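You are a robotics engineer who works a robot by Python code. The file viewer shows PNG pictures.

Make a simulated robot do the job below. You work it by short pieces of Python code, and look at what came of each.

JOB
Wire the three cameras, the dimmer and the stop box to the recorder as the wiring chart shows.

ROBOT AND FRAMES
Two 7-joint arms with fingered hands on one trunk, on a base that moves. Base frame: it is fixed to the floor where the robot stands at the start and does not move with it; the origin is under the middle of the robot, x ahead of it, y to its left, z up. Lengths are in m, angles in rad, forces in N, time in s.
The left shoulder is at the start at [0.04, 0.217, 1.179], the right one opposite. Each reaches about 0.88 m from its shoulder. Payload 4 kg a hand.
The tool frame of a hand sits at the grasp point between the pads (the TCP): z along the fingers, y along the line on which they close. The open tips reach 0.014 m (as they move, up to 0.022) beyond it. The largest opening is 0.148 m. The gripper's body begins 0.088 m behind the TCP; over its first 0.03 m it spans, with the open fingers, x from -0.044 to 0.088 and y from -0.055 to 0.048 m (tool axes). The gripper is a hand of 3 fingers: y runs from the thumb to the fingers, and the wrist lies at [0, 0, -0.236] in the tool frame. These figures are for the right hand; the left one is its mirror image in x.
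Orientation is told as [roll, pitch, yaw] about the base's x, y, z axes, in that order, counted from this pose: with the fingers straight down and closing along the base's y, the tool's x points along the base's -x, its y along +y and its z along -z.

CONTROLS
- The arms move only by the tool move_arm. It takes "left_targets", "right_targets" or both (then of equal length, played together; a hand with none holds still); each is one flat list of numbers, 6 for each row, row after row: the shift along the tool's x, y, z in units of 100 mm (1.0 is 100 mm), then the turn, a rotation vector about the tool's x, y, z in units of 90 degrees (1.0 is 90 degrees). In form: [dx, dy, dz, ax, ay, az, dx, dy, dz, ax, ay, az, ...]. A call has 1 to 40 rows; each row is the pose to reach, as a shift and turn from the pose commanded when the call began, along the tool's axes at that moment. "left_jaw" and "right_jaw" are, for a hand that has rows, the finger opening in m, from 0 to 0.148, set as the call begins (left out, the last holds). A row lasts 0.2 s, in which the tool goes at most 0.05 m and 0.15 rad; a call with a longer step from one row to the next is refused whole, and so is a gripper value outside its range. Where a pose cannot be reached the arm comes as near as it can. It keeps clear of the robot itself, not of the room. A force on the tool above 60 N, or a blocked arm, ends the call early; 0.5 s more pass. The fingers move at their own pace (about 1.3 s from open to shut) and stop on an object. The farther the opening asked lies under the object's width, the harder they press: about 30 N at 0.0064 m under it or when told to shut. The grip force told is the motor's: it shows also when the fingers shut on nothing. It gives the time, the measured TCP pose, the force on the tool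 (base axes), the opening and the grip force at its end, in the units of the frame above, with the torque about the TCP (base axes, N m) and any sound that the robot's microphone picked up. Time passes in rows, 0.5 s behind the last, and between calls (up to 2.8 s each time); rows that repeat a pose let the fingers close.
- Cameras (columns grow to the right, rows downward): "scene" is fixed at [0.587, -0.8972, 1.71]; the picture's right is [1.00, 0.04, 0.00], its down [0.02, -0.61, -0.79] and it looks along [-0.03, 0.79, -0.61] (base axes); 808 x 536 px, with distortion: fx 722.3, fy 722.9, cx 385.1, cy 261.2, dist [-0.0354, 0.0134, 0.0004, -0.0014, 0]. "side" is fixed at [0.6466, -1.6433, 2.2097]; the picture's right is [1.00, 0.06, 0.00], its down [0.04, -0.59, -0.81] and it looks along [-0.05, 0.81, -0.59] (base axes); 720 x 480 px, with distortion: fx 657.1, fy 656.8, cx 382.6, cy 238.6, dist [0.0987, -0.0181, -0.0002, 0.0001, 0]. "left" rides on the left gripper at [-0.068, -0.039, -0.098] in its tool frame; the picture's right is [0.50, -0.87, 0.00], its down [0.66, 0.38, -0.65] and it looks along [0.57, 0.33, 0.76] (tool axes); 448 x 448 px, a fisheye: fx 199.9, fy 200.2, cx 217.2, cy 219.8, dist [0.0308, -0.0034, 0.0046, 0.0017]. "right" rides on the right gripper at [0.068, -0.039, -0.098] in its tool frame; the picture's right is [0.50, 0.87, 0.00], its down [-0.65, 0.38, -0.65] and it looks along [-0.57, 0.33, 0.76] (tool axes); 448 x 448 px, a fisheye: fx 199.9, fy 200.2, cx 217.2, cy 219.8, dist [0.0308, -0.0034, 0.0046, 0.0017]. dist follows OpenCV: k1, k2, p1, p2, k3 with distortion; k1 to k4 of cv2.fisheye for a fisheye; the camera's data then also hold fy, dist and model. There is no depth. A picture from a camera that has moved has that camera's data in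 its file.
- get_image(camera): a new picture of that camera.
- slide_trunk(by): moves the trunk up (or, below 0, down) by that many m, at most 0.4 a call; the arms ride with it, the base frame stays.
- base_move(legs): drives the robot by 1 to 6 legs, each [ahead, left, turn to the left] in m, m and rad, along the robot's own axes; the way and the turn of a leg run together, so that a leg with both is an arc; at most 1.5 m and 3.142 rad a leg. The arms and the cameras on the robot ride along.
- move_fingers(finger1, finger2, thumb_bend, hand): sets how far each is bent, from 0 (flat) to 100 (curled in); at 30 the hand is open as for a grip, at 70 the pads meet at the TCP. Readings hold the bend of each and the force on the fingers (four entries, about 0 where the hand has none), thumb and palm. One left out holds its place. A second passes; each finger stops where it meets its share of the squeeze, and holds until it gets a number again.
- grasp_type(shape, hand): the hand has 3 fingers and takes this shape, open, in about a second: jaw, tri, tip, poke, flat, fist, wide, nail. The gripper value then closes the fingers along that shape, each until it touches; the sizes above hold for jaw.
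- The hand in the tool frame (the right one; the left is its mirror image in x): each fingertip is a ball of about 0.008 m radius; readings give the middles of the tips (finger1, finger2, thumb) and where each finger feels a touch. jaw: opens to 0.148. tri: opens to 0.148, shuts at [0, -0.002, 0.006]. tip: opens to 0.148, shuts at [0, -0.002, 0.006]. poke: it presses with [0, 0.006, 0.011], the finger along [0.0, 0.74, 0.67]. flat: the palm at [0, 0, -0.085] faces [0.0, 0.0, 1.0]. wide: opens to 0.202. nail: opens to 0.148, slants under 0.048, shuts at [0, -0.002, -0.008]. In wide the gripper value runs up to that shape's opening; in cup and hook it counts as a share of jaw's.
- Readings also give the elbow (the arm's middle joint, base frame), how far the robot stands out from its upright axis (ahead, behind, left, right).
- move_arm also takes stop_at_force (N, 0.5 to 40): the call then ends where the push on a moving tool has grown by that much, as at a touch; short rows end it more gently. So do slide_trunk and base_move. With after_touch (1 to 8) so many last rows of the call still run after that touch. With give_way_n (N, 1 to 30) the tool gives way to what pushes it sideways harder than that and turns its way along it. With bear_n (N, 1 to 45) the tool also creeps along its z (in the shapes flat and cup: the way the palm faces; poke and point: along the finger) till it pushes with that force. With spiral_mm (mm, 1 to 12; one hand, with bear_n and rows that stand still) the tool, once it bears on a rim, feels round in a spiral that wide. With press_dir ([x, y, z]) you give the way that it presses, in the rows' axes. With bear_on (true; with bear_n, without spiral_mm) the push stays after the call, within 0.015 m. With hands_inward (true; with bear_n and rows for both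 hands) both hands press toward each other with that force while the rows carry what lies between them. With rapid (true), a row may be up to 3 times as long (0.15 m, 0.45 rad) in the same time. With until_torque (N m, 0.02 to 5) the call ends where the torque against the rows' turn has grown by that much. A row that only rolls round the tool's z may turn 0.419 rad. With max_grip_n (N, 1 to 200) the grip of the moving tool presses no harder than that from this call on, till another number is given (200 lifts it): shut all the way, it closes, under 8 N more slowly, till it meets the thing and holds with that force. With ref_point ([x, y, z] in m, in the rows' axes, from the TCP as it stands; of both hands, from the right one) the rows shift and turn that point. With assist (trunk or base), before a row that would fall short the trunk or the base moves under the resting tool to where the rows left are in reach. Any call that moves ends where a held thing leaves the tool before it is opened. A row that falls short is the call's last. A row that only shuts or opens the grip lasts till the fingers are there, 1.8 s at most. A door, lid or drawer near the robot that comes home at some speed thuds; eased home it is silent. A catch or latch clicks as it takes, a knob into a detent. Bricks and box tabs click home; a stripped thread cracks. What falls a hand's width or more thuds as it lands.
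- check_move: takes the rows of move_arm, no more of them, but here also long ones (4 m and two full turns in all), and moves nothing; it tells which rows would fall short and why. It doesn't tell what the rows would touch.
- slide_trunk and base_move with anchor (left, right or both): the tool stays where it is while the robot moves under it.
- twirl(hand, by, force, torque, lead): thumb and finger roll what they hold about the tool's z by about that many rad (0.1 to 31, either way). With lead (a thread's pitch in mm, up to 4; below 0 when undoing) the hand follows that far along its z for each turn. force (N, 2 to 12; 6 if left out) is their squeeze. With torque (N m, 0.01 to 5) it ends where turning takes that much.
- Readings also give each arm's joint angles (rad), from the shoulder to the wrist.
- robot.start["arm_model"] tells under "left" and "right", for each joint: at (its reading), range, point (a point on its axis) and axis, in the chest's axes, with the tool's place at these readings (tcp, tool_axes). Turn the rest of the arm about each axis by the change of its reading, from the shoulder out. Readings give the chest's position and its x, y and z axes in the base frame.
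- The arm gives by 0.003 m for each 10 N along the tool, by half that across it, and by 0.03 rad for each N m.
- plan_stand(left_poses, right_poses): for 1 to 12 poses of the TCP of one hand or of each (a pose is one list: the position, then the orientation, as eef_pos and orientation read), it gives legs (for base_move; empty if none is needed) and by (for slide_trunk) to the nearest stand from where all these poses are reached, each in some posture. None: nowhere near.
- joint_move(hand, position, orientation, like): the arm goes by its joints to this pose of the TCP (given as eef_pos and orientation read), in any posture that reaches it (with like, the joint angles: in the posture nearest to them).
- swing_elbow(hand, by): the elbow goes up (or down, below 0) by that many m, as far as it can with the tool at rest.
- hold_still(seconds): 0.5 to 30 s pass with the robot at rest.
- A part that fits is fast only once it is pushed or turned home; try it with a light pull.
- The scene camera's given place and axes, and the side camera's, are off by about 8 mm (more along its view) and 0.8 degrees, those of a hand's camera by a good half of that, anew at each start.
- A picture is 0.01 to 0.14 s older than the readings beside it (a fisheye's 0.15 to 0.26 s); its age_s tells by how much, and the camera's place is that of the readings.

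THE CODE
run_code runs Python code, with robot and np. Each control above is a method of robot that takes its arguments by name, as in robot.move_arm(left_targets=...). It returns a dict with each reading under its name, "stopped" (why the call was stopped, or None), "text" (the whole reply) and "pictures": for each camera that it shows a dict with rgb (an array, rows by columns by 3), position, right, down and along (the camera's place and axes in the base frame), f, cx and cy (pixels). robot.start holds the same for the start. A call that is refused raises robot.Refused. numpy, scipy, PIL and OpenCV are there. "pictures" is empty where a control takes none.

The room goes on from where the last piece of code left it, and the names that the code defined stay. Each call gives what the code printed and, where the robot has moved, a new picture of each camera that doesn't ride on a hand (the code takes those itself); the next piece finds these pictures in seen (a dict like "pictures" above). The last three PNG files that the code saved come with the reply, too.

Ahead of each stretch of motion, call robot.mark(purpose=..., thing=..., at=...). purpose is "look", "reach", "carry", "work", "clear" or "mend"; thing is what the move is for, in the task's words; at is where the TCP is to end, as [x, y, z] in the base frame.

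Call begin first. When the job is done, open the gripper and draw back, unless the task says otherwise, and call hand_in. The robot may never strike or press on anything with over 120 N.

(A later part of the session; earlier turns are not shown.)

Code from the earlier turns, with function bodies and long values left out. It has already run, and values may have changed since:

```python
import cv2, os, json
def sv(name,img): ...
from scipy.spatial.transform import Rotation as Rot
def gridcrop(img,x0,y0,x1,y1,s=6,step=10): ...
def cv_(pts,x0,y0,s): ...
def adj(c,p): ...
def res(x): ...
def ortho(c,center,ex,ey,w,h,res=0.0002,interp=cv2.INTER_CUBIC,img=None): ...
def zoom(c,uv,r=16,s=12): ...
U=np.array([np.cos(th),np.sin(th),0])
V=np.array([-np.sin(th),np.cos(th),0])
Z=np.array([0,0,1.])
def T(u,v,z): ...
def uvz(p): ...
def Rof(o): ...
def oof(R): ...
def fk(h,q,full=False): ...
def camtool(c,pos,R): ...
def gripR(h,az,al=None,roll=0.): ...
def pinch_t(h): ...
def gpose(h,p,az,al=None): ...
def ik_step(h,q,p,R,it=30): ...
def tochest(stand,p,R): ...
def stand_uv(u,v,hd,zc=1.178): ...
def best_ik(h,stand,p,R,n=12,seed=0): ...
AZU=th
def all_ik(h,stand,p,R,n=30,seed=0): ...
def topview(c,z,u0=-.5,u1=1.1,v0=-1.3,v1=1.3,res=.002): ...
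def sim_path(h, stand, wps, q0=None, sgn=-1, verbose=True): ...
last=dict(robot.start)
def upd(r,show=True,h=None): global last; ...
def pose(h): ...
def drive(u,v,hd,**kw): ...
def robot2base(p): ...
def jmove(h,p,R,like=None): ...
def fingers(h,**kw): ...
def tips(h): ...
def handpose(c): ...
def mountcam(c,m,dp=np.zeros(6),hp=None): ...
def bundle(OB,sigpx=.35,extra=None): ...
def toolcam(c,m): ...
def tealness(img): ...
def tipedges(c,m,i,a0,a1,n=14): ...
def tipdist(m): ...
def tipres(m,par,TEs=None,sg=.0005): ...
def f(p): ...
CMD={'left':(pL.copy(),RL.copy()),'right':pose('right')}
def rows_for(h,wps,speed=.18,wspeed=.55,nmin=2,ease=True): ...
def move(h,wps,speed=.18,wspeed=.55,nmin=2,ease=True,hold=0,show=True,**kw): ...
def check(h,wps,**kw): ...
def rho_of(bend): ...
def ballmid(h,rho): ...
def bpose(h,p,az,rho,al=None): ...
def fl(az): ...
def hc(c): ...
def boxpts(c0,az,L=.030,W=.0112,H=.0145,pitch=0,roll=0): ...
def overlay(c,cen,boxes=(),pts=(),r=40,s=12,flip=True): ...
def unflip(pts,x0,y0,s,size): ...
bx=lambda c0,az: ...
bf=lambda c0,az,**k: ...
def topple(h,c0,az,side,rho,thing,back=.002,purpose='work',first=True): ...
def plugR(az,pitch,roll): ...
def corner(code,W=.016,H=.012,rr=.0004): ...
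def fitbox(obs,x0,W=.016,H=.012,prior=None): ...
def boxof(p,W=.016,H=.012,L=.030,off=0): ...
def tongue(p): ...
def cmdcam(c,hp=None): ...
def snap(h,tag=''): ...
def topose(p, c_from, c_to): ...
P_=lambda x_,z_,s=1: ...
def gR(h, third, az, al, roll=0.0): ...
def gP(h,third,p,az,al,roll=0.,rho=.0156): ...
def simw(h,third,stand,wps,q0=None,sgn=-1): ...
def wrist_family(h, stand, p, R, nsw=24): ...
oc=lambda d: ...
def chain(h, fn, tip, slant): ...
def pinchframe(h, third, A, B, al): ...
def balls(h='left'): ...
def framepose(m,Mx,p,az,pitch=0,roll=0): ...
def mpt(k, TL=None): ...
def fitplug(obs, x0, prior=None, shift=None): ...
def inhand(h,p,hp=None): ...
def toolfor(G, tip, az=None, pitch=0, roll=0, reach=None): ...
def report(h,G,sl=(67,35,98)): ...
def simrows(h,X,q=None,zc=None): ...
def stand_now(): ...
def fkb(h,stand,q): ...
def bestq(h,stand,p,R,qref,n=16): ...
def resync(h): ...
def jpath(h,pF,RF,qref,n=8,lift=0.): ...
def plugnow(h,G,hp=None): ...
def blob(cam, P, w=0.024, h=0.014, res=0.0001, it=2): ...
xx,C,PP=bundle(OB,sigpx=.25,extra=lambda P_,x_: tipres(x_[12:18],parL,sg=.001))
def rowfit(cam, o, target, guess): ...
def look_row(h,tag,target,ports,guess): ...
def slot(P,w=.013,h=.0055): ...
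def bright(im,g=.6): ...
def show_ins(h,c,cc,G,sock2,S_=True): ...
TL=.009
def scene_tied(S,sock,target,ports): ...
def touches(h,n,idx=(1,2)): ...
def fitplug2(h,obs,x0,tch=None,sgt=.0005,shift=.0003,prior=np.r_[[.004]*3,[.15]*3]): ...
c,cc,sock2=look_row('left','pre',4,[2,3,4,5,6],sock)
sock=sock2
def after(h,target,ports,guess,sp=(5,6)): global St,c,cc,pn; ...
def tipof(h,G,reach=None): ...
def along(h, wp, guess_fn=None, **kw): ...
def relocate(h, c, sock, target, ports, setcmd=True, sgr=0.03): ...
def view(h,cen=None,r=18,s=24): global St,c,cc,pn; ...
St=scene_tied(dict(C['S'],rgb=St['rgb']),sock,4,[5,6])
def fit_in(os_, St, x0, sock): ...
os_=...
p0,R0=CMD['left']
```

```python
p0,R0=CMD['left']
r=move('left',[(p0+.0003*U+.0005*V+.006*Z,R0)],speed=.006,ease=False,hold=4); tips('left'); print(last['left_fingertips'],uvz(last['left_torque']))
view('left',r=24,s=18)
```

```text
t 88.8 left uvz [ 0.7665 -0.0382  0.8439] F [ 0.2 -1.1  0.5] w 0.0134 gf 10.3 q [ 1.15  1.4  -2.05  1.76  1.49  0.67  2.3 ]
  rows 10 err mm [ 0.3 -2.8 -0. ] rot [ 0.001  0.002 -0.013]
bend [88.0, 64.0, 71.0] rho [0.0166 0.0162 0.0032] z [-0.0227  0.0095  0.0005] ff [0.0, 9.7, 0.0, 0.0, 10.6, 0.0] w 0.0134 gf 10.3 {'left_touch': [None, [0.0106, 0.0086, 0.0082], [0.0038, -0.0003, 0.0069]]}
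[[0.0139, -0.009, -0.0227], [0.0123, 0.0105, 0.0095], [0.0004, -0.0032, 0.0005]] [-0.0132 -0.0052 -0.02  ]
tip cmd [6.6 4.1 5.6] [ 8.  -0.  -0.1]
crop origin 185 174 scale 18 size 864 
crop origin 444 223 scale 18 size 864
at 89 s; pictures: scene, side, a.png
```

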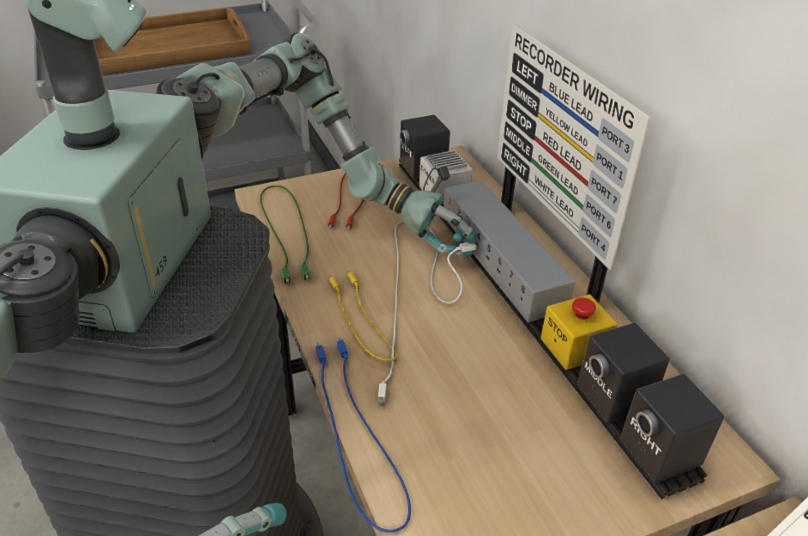

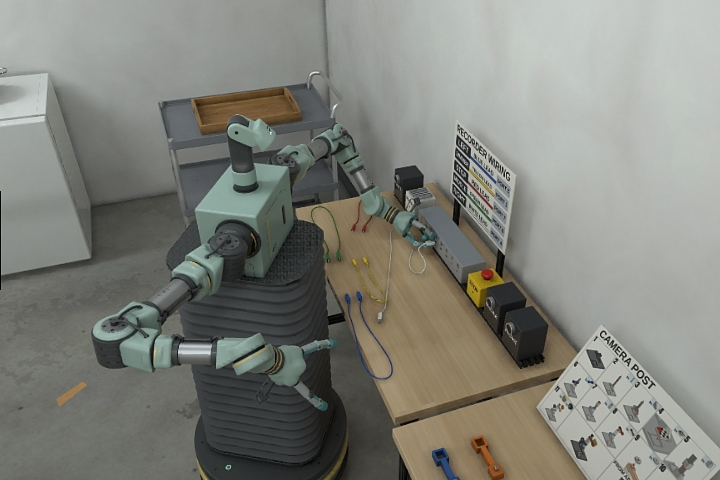

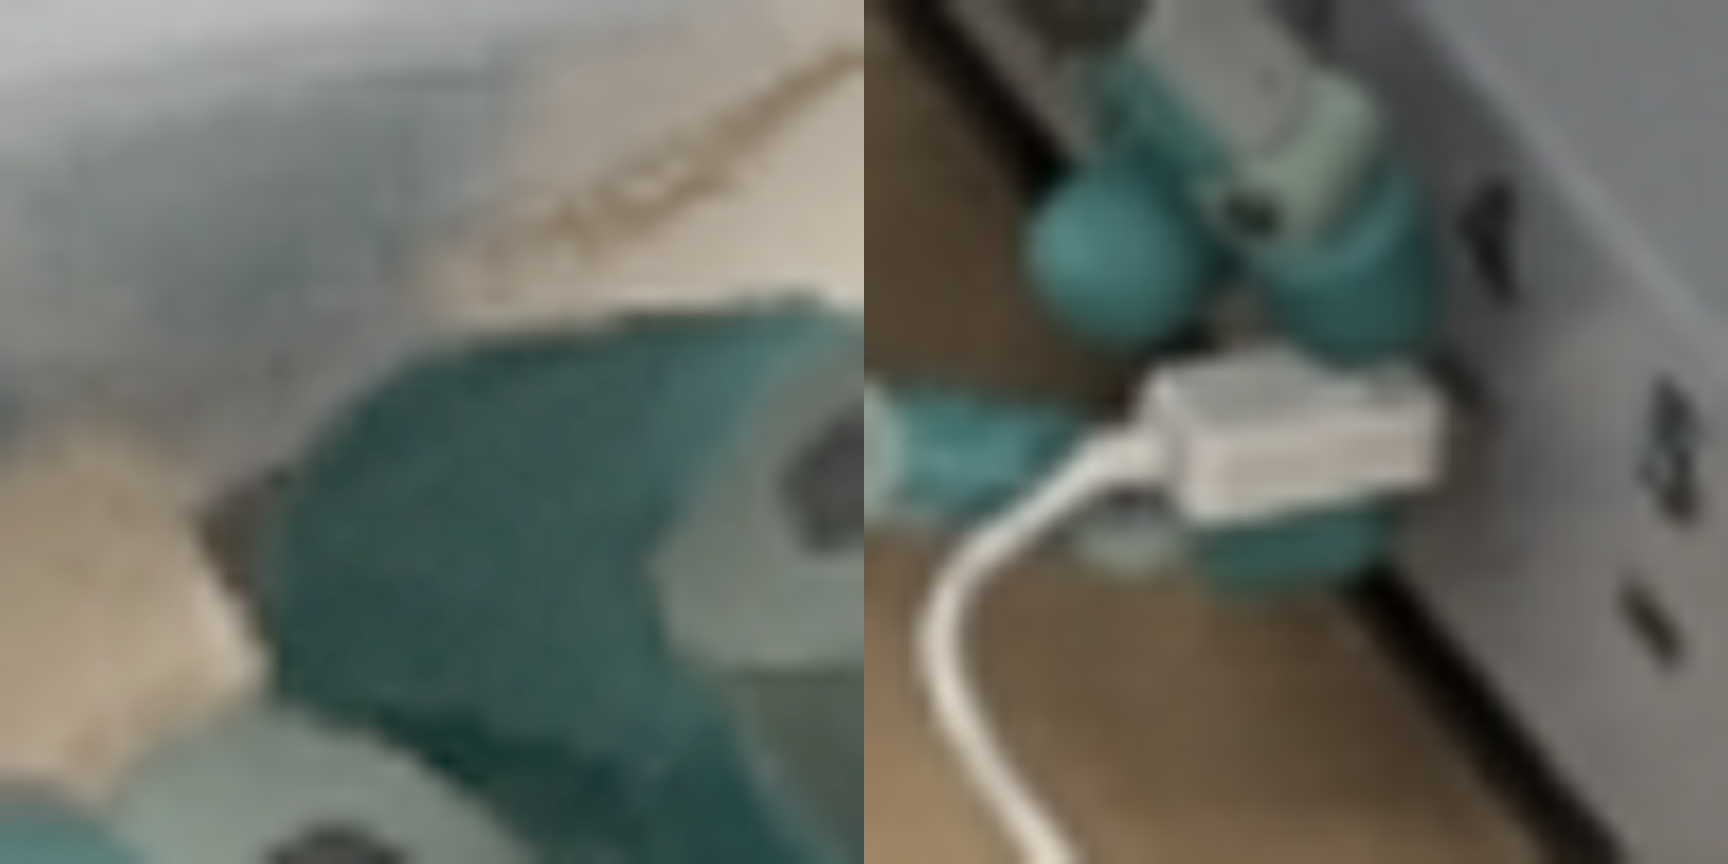

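```python
p0,R0=CMD['left']
r=move('left',[(p0+.001*U-.0013*V-.0003*Z,R0),(p0+.0035*U-.0013*V-.0003*Z,R0)],speed=.004,ease=False,hold=4); tips('left'); print(last['left_fingertips'],uvz(last['left_torque']))
view('left',r=24,s=18)
```

```text
t 90.9 left uvz [ 0.7679 -0.0373  0.8451] F [-6.5  2.4  3.4] w 0.0133 gf 11.6 q [ 1.15  1.39 -2.05  1.75  1.48  0.67  2.32]
  rows 10 err mm [-1.9 -0.7  1.5] rot [ 0.004  0.001 -0.015]
bend [88.0, 64.0, 71.0] rho [0.0166 0.0169 0.0029] z [-0.0227  0.0091  0.    ] ff [0.0, 9.7, 0.0, 0.1, 13.9, 0.1] w 0.0133 gf 11.6 {'left_touch': [None, [0.0125, 0.0089, 0.0076], [0.0044, -0.0009, 0.0073]]}
[[0.0139, -0.009, -0.0227], [0.013, 0.0108, 0.0091], [0.0001, -0.0029, 0.0]] [-0.0522  0.0555 -0.02  ]
tip cmd [10.1  2.8  5.3] [ 8.  -0.  -0.1]
crop origin 185 174 scale 18 size 864 
crop origin 444 223 scale 18 size 864
at 91 s; pictures: scene, side, a.png
```

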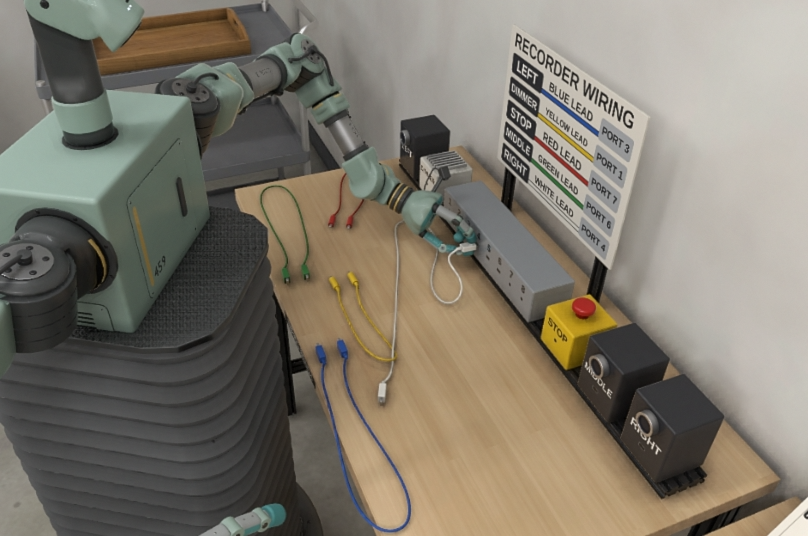

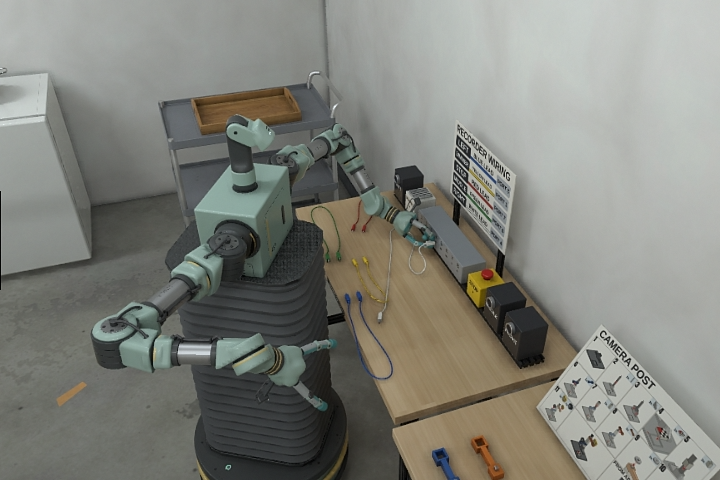

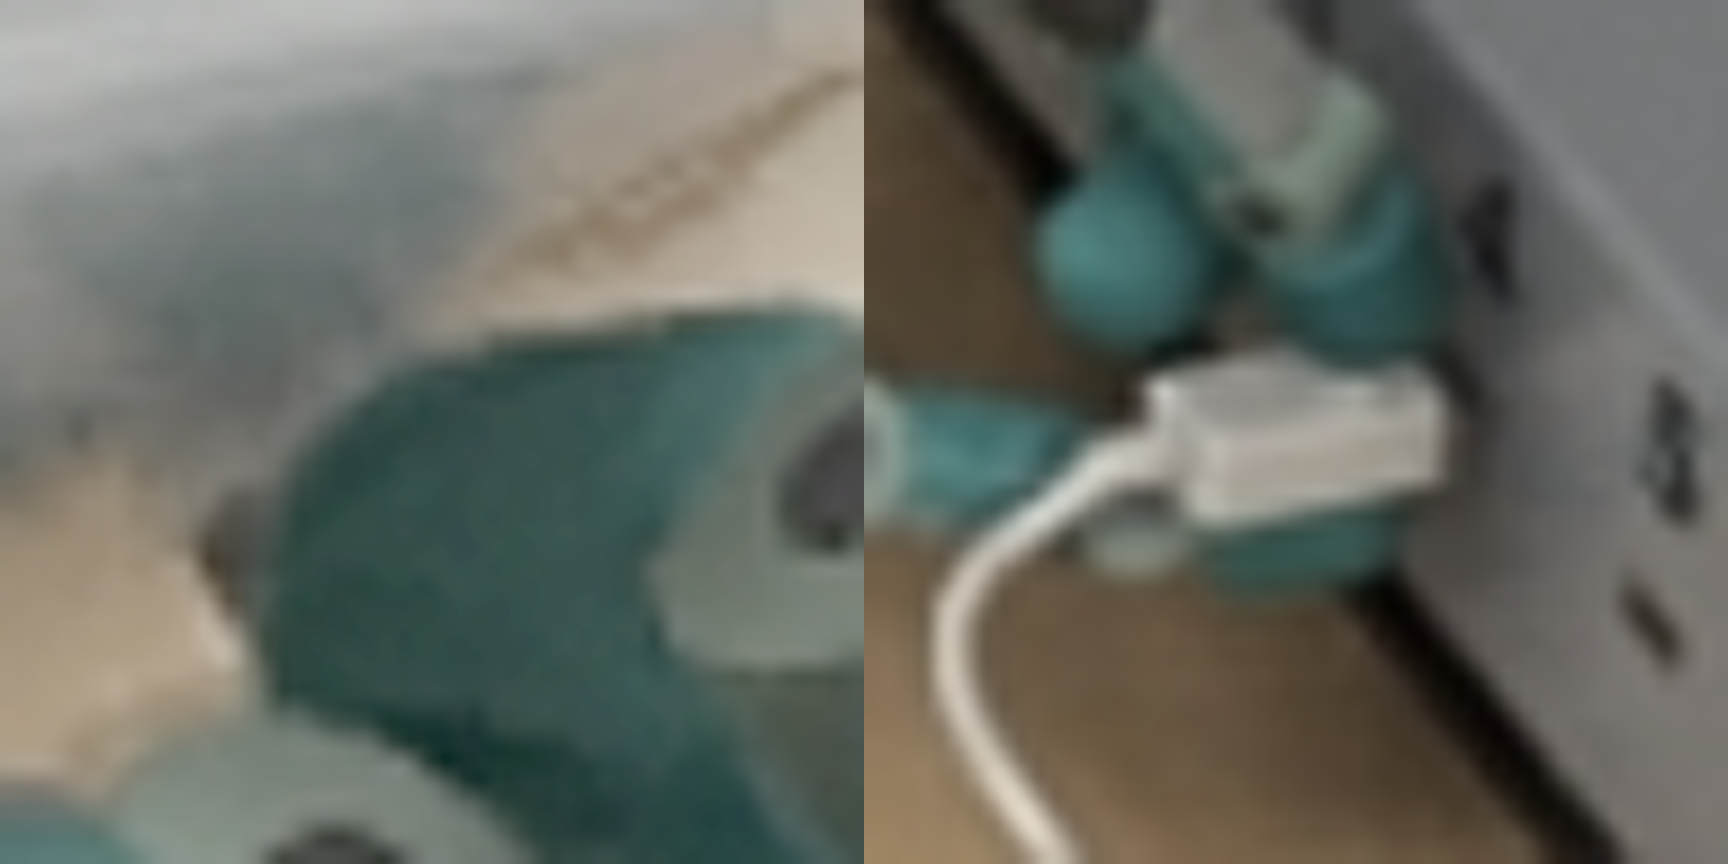

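```python
p0,R0=CMD['left']
r=move('left',[(p0+.0022*U+.0018*V+.0026*Z,R0)],speed=.005,ease=False,hold=4); tips('left'); print(last['left_fingertips'],uvz(last['left_torque']))
view('left',r=24,s=18)
```

```text
t 92.6 left uvz [ 0.7683 -0.0369  0.8449] F [-7.2 -0.   0.4] w 0.0133 gf 9.5 q [ 1.16  1.4  -2.05  1.75  1.48  0.65  2.34]
  rows 8 err mm [-3.6 -2.  -1.3] rot [ 0.005  0.008 -0.017]
bend [88.0, 64.0, 71.0] rho [0.0166 0.0169 0.0029] z [-0.0227  0.0091  0.    ] ff [0.0, 9.5, 0.1, 0.0, 9.0, 0.0] w 0.0133 gf 9.5 {'left_touch': [None, [0.0116, 0.0086, 0.0094], [0.004, -0.0003, 0.0052]]}
[[0.0139, -0.009, -0.0227], [0.013, 0.0108, 0.0091], [0.0001, -0.0029, 0.0]] [ 0.0371  0.0602 -0.07  ]
tip cmd [12.3  4.6  7.9] [ 8.  -0.  -0.1]
crop origin 185 174 scale 18 size 864 
crop origin 444 223 scale 18 size 864
at 93 s; pictures: scene, side, a.png
```

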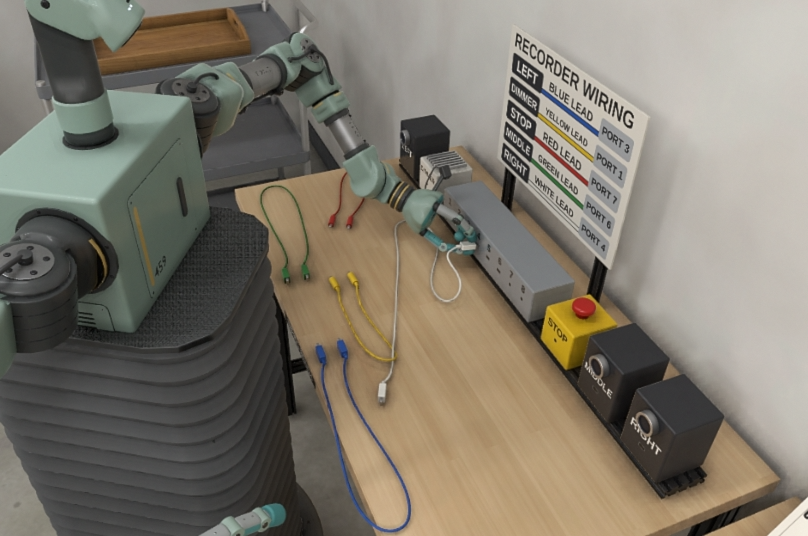

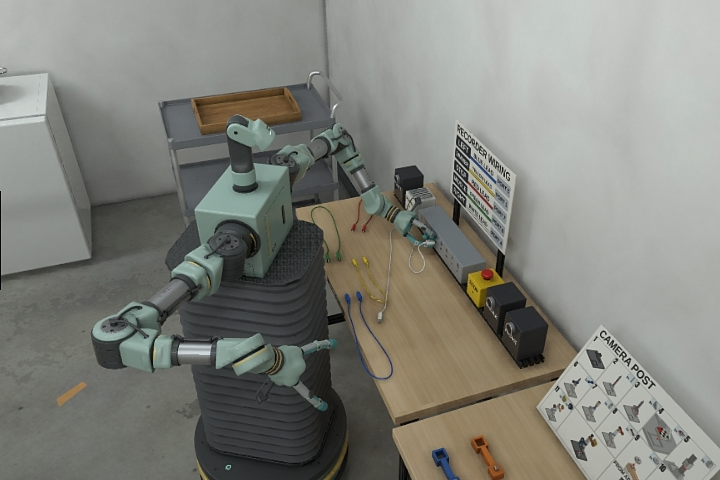

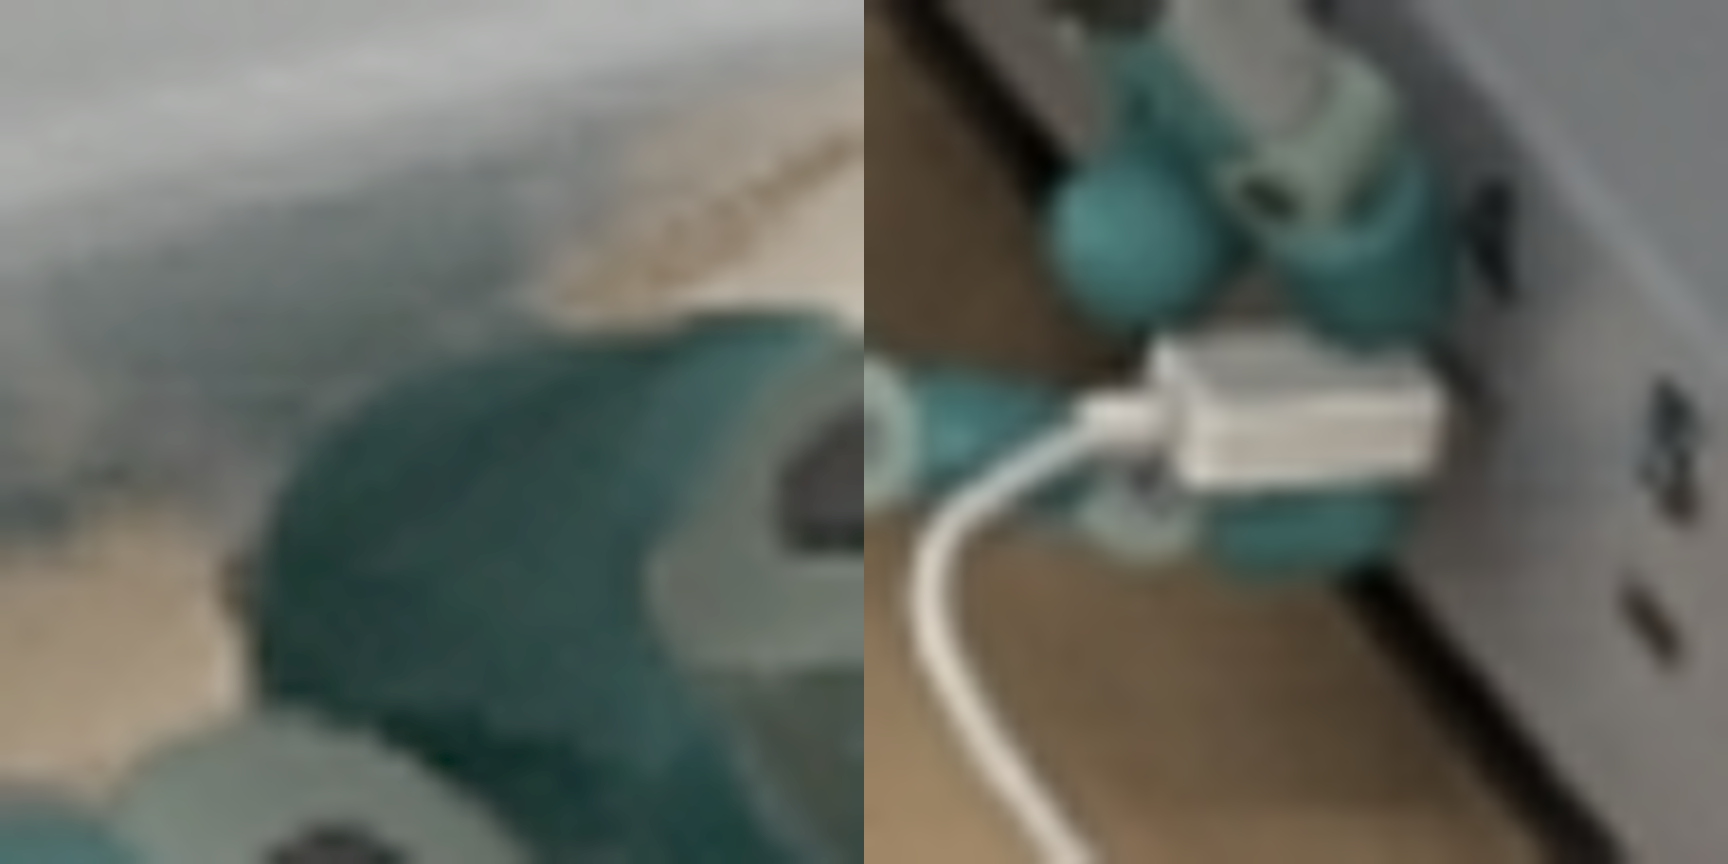

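```python
os_=cv_({'rLt':(1152-864,342),'rRt':(1192-864,405),'rRb':(1188-864,488),'fRt':(1446-864,385),'fRb':(1432-864,472)},444,223,18)
p_=fit_in(os_,St,np.r_[.002,.0,0,0,0,0],sock)
sv('a.png',np.hstack([overlay(St,sock-.02*U,[boxof(p_),tongue(p_),slot(sock)],r=20,s=22,flip=False),overlay(St,sock-.02*U,[],r=20,s=22,flip=False)]))
g=inhand('left',p_,pose('left')); print([((t-g[0])@g[1]*1000).round(1) for t in touches('left',2)])
sv('b.png',cv2.resize(c['rgb'],None,fx=2,fy=2,interpolation=cv2.INTER_CUBIC))
Dx=robot.get_image(camera='side')['pictures']['side']; Dn=dict(C['D'],rgb=Dx['rgb'])
sv('c.png',np.hstack([overlay(Dn,sock-.02*U,[boxof(p_),tongue(p_),slot(sock)],r=15,s=26,flip=False),overlay(Dn,sock-.02*U,[],r=15,s=26,flip=False)]))
```

```text
depth 3.7 yaw -9.5 pitch -4.1 roll -5.6 rms 0.70 sd 0.8 [2.8 2.2 2.3]
crop origin 448 227 scale 22 size 880 
crop origin 448 227 scale 22 size 880 
[array([ 6.4,  2. , -4.2]), array([9.2, 2.9, 7.9])]
crop origin 415 227 scale 26 size 780 
crop origin 415 227 scale 26 size 780
at 93 s; pictures: a.png, b.png, c.png
```

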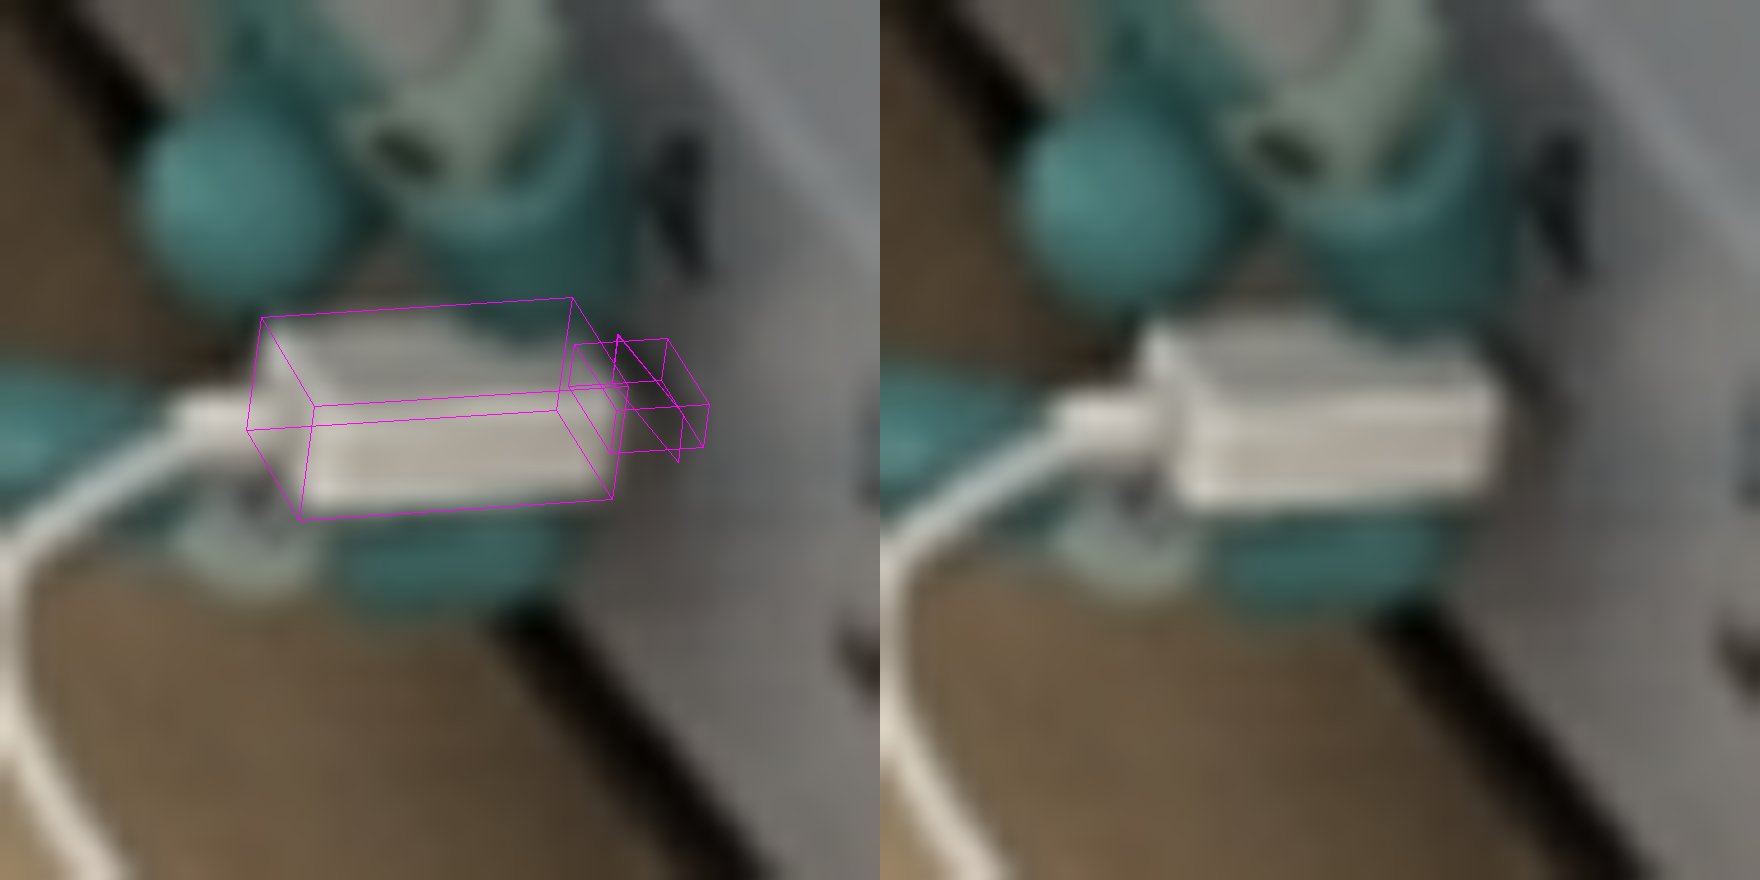

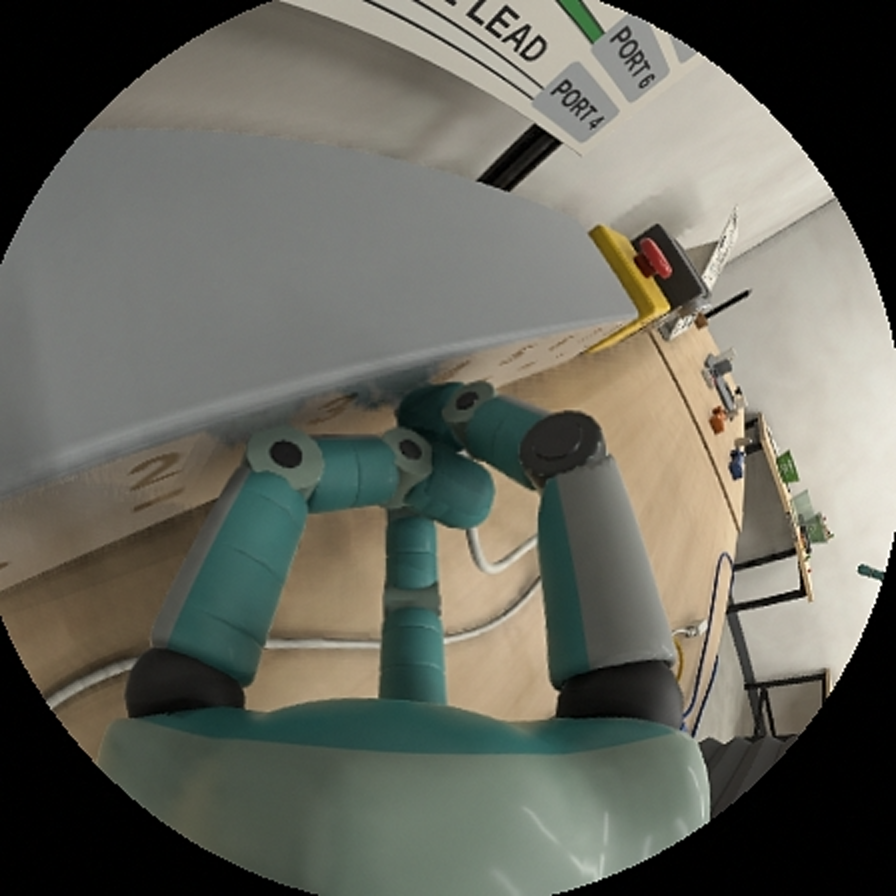

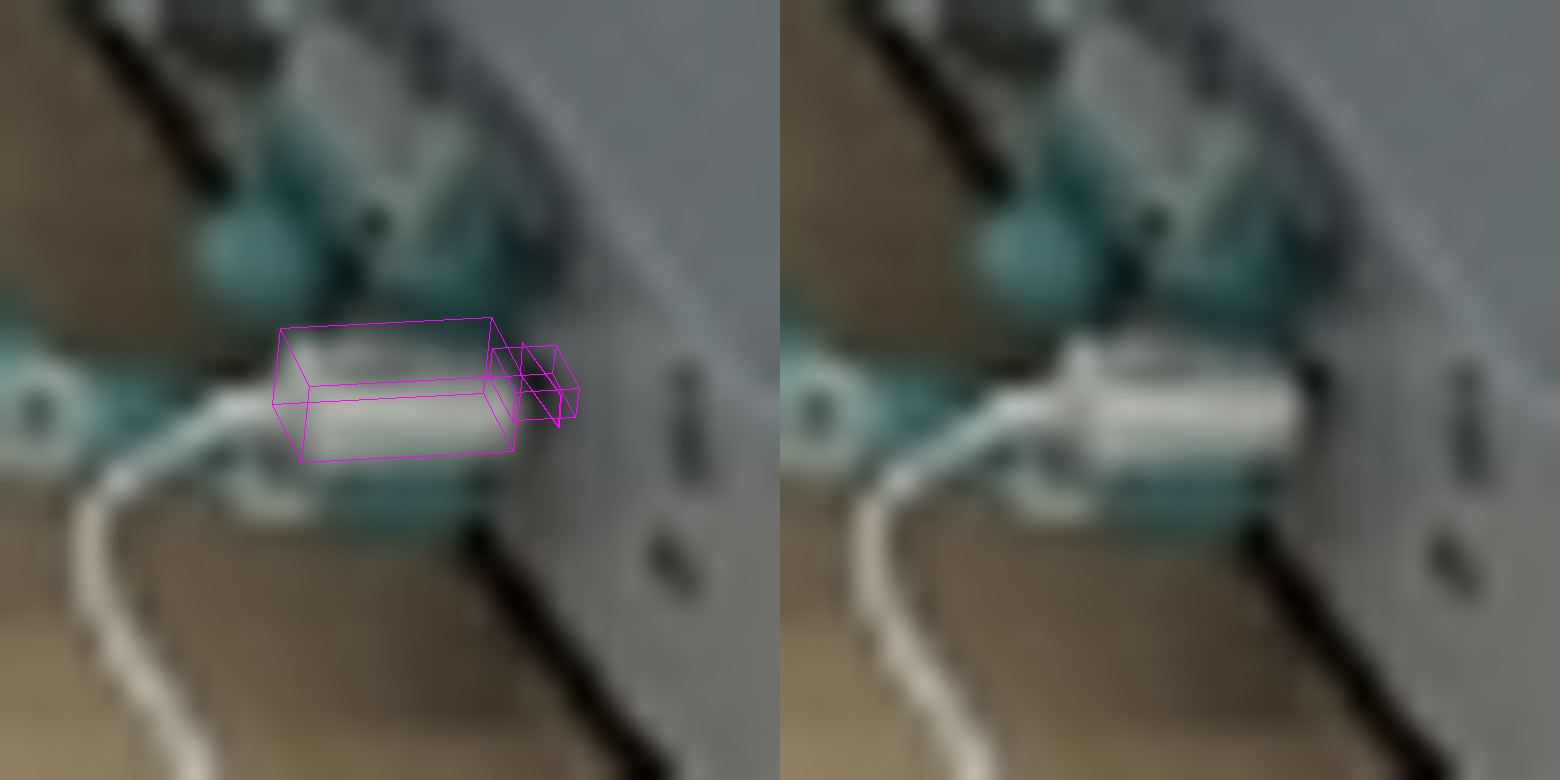

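```python
def turn_about(h,cen,yaw=0,pitch=0,roll=0,d=(0,0,0)):
    p0,R0=CMD[h]; Q=(Rot.from_rotvec(np.radians(yaw)*Z)*Rot.from_rotvec(-np.radians(pitch)*V)*Rot.from_rotvec(np.radians(roll)*U)).as_matrix()
    return cen+Q@(p0-cen)+T(*np.array(d)/1000),Q@R0
wp=turn_about('left',sock+T(.004,.001,.001),9,6,4,(-1,0,0)); print(uvz(wp[0]-CMD['left'][0])*1000)
print(check('left',[wp]))
r=move('left',[wp],speed=.005,wspeed=.12,ease=False,hold=4); tips('left'); print(last['left_fingertips'],uvz(last['left_torque']))
view('left',r=24,s=18)
```

```text
[-4.1063 -2.8964 -0.28  ]
every row is in reach
left fingertips at the last pose, as now bent (base frame): [[0.695, 0.261, 0.854], [0.722, 0.265, 0.829], [0.72, 0.271, 0.849]]
t 95.3 left uvz [ 0.7669 -0.038   0.8456] F [-4.1  2.1  0.1] w 0.0131 gf 10.8 q [ 1.11  1.36 -2.04  1.89  1.88  0.88  1.73]
  rows 13 err mm [-0.9 -0.3 -0.3] rot [ 0.006  0.004 -0.014]
bend [88.0, 63.0, 72.0] rho [0.0166 0.0175 0.0023] z [-0.0227  0.0103  0.    ] ff [0.0, 10.3, 0.1, 0.0, 10.5, 0.0] w 0.0131 gf 10.8 {'left_touch': [None, [0.0133, 0.0095, 0.0088], [0.0046, 0.0011, 0.0065]]}
[[0.0139, -0.009, -0.0227], [0.0141, 0.0103, 0.0103], [0.0, -0.0023, 0.0]] [ 0.0331  0.051  -0.03  ]
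tip cmd [9.9 5.2 9. ] [17.1  6.5  3.1]
crop origin 186 175 scale 18 size 864 
crop origin 444 223 scale 18 size 864
at 95 s; pictures: scene, side, a.png
```

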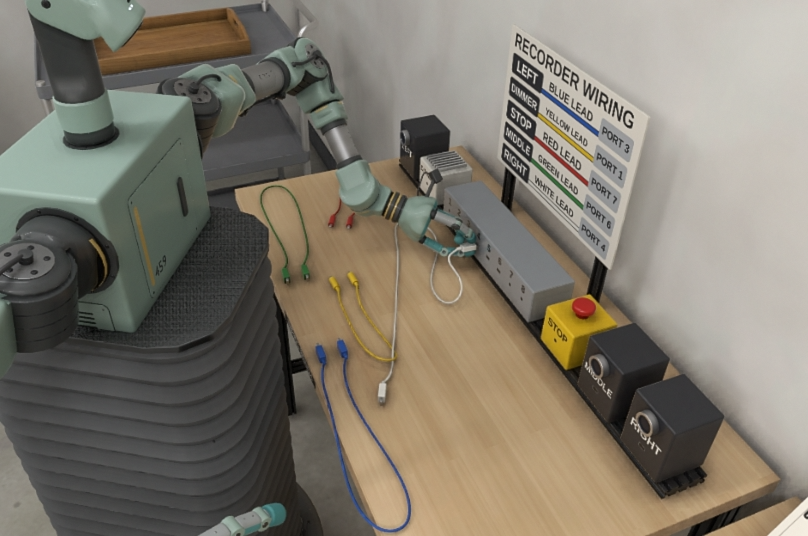

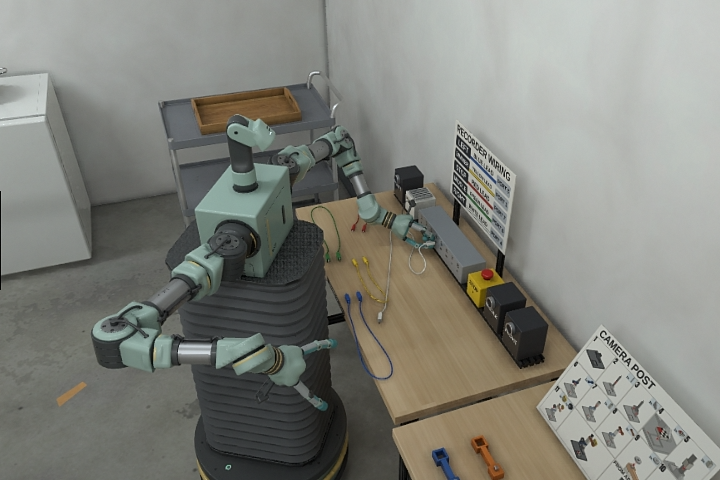

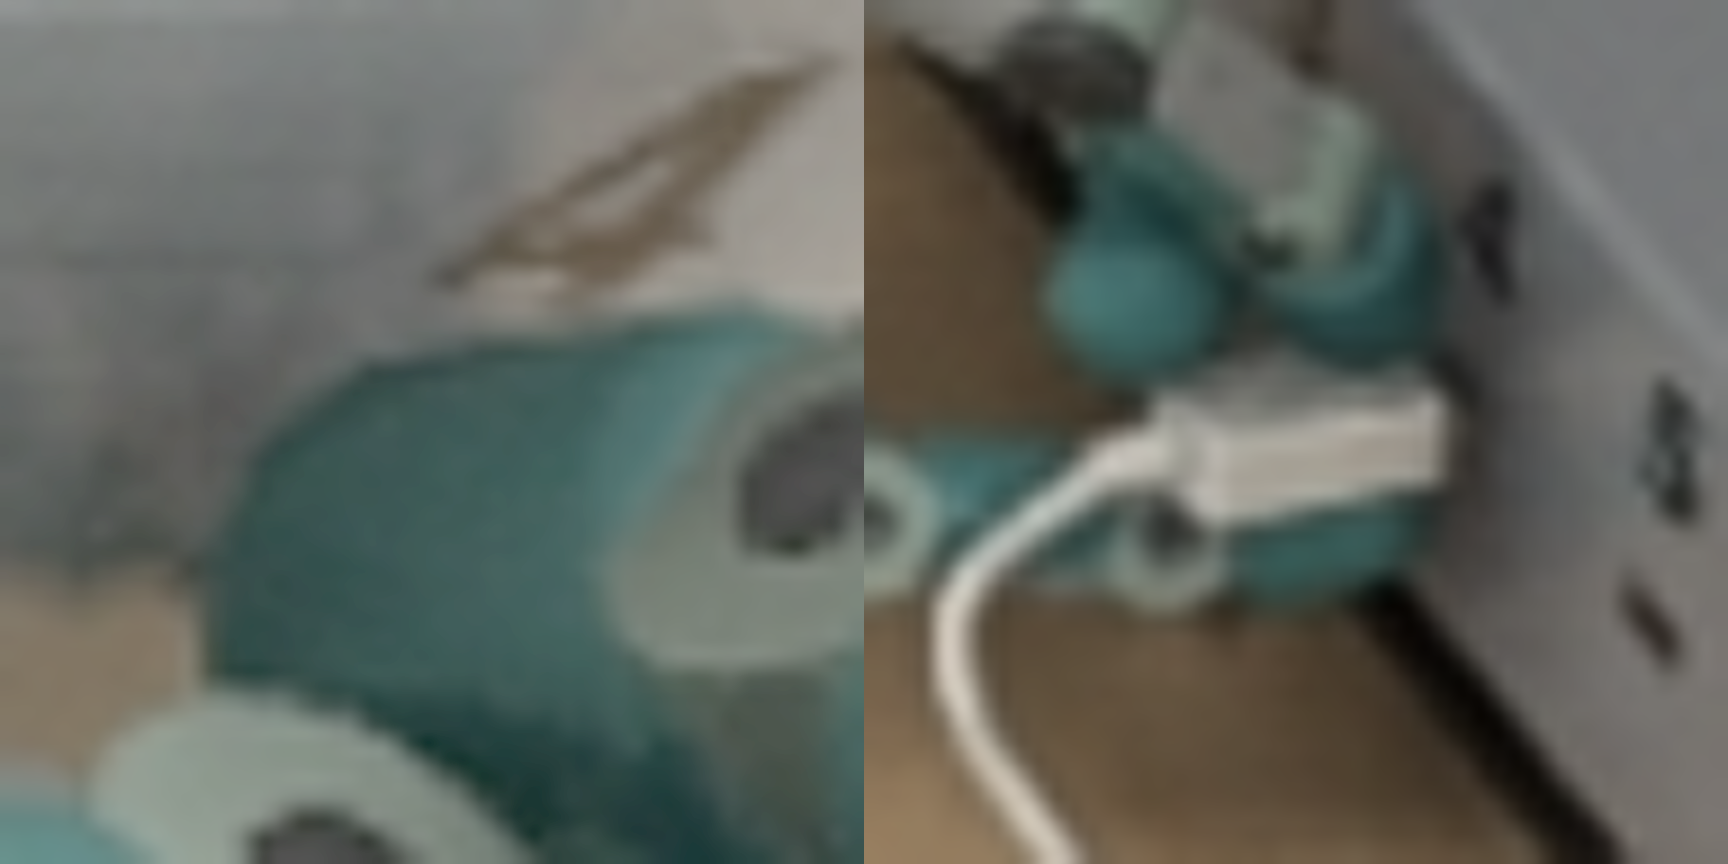

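```python
os_=cv_({'rLt':(1160-864,395),'rRt':(1205-864,448),'rRb':(1208-864,524),'fRt':(1450-864,398),'fRb':(1443-864,480)},444,223,18)
p_=fit_in(os_,St,np.r_[.002,.0,0,0,0,0],sock)
pz=np.r_[sock-U*(.015+TL-.004),AZU,0,0]
sv('a.png',np.hstack([overlay(St,sock-.02*U,[boxof(pz),tongue(pz),slot(sock)],r=20,s=22,flip=False),overlay(St,sock-.02*U,[],r=20,s=22,flip=False)]))
g=inhand('left',p_,pose('left')); print([((t-g[0])@g[1]*1000).round(1) for t in touches('left',1)])
sv('b.png',cv2.resize(c['rgb'],None,fx=2,fy=2,interpolation=cv2.INTER_CUBIC))
```

```text
depth 4.0 yaw -3.4 pitch 1.1 roll -5.1 rms 0.97 sd 0.8 [2.6 2.2 2.3]
crop origin 448 227 scale 22 size 880 
crop origin 448 227 scale 22 size 880 
[array([ 7.1,  2.8, -4.1]), array([10.2,  4.1,  7.8])]
at 95 s; pictures: a.png, b.png
```

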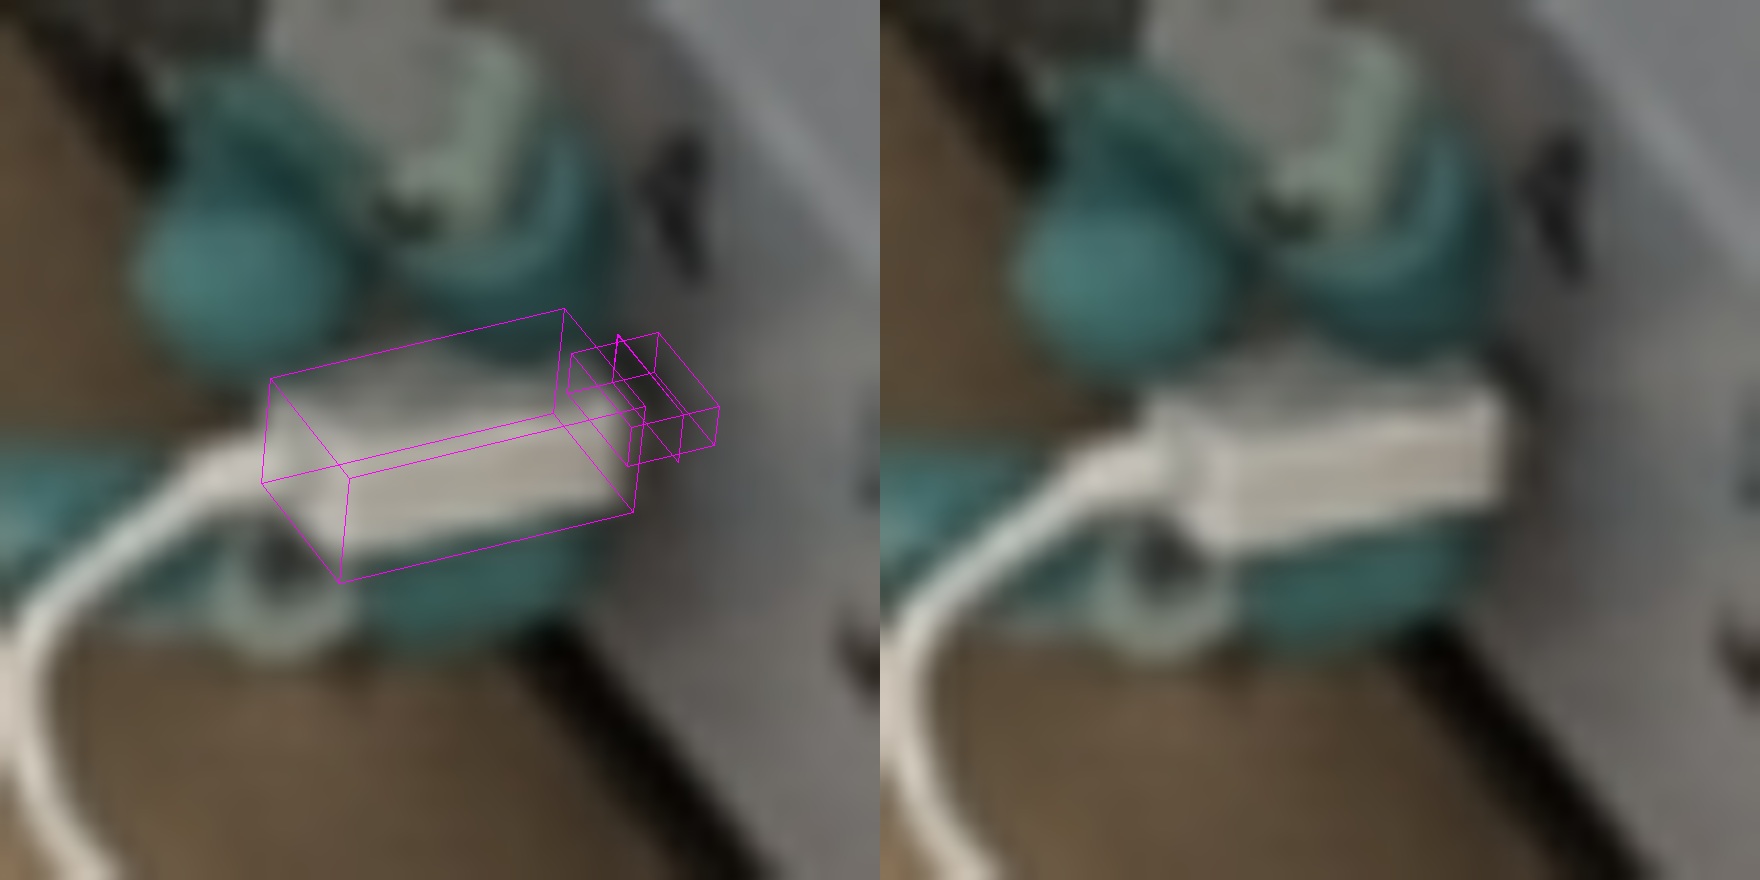

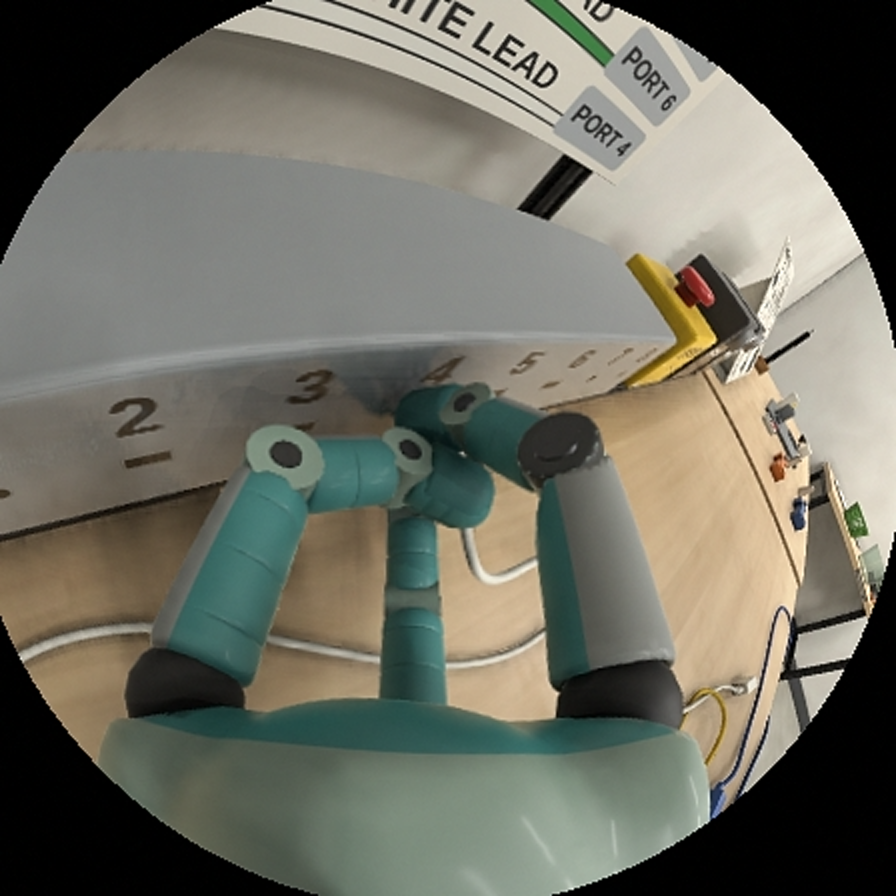

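```python
p0,R0=CMD['left']
r=move('left',[(p0+.004*U-.0003*V+.0003*Z,R0)],speed=.005,ease=False,hold=4); tips('left'); print(last['left_fingertips'],uvz(last['left_torque']))
view('left',r=24,s=18)
```

```text
t 97.2 left uvz [ 0.769  -0.0388  0.847 ] F [-8.1  2.4  1.3] w 0.0127 gf 10.7 q [ 1.12  1.36 -2.04  1.88  1.88  0.87  1.74]
  rows 9 err mm [-2.8 -0.7  0.8] rot [ 0.004  0.006 -0.018]
bend [88.0, 63.0, 72.0] rho [0.0166 0.0175 0.0011] z [-0.0227  0.0103 -0.0002] ff [0.1, 10.4, 0.0, 0.0, 11.2, 0.1] w 0.0127 gf 10.7 {'left_touch': [None, [0.0134, 0.0089, 0.0089], [0.005, 0.0011, 0.0058]]}
[[0.0139, -0.009, -0.0227], [0.0141, 0.0103, 0.0103], [0.0005, -0.001, -0.0002]] [ 0.0228  0.0773 -0.01  ]
tip cmd [13.9  4.9  9.3] [17.1  6.5  3.1]
crop origin 186 175 scale 18 size 864 
crop origin 444 223 scale 18 size 864
at 97 s; pictures: scene, side, a.png
```

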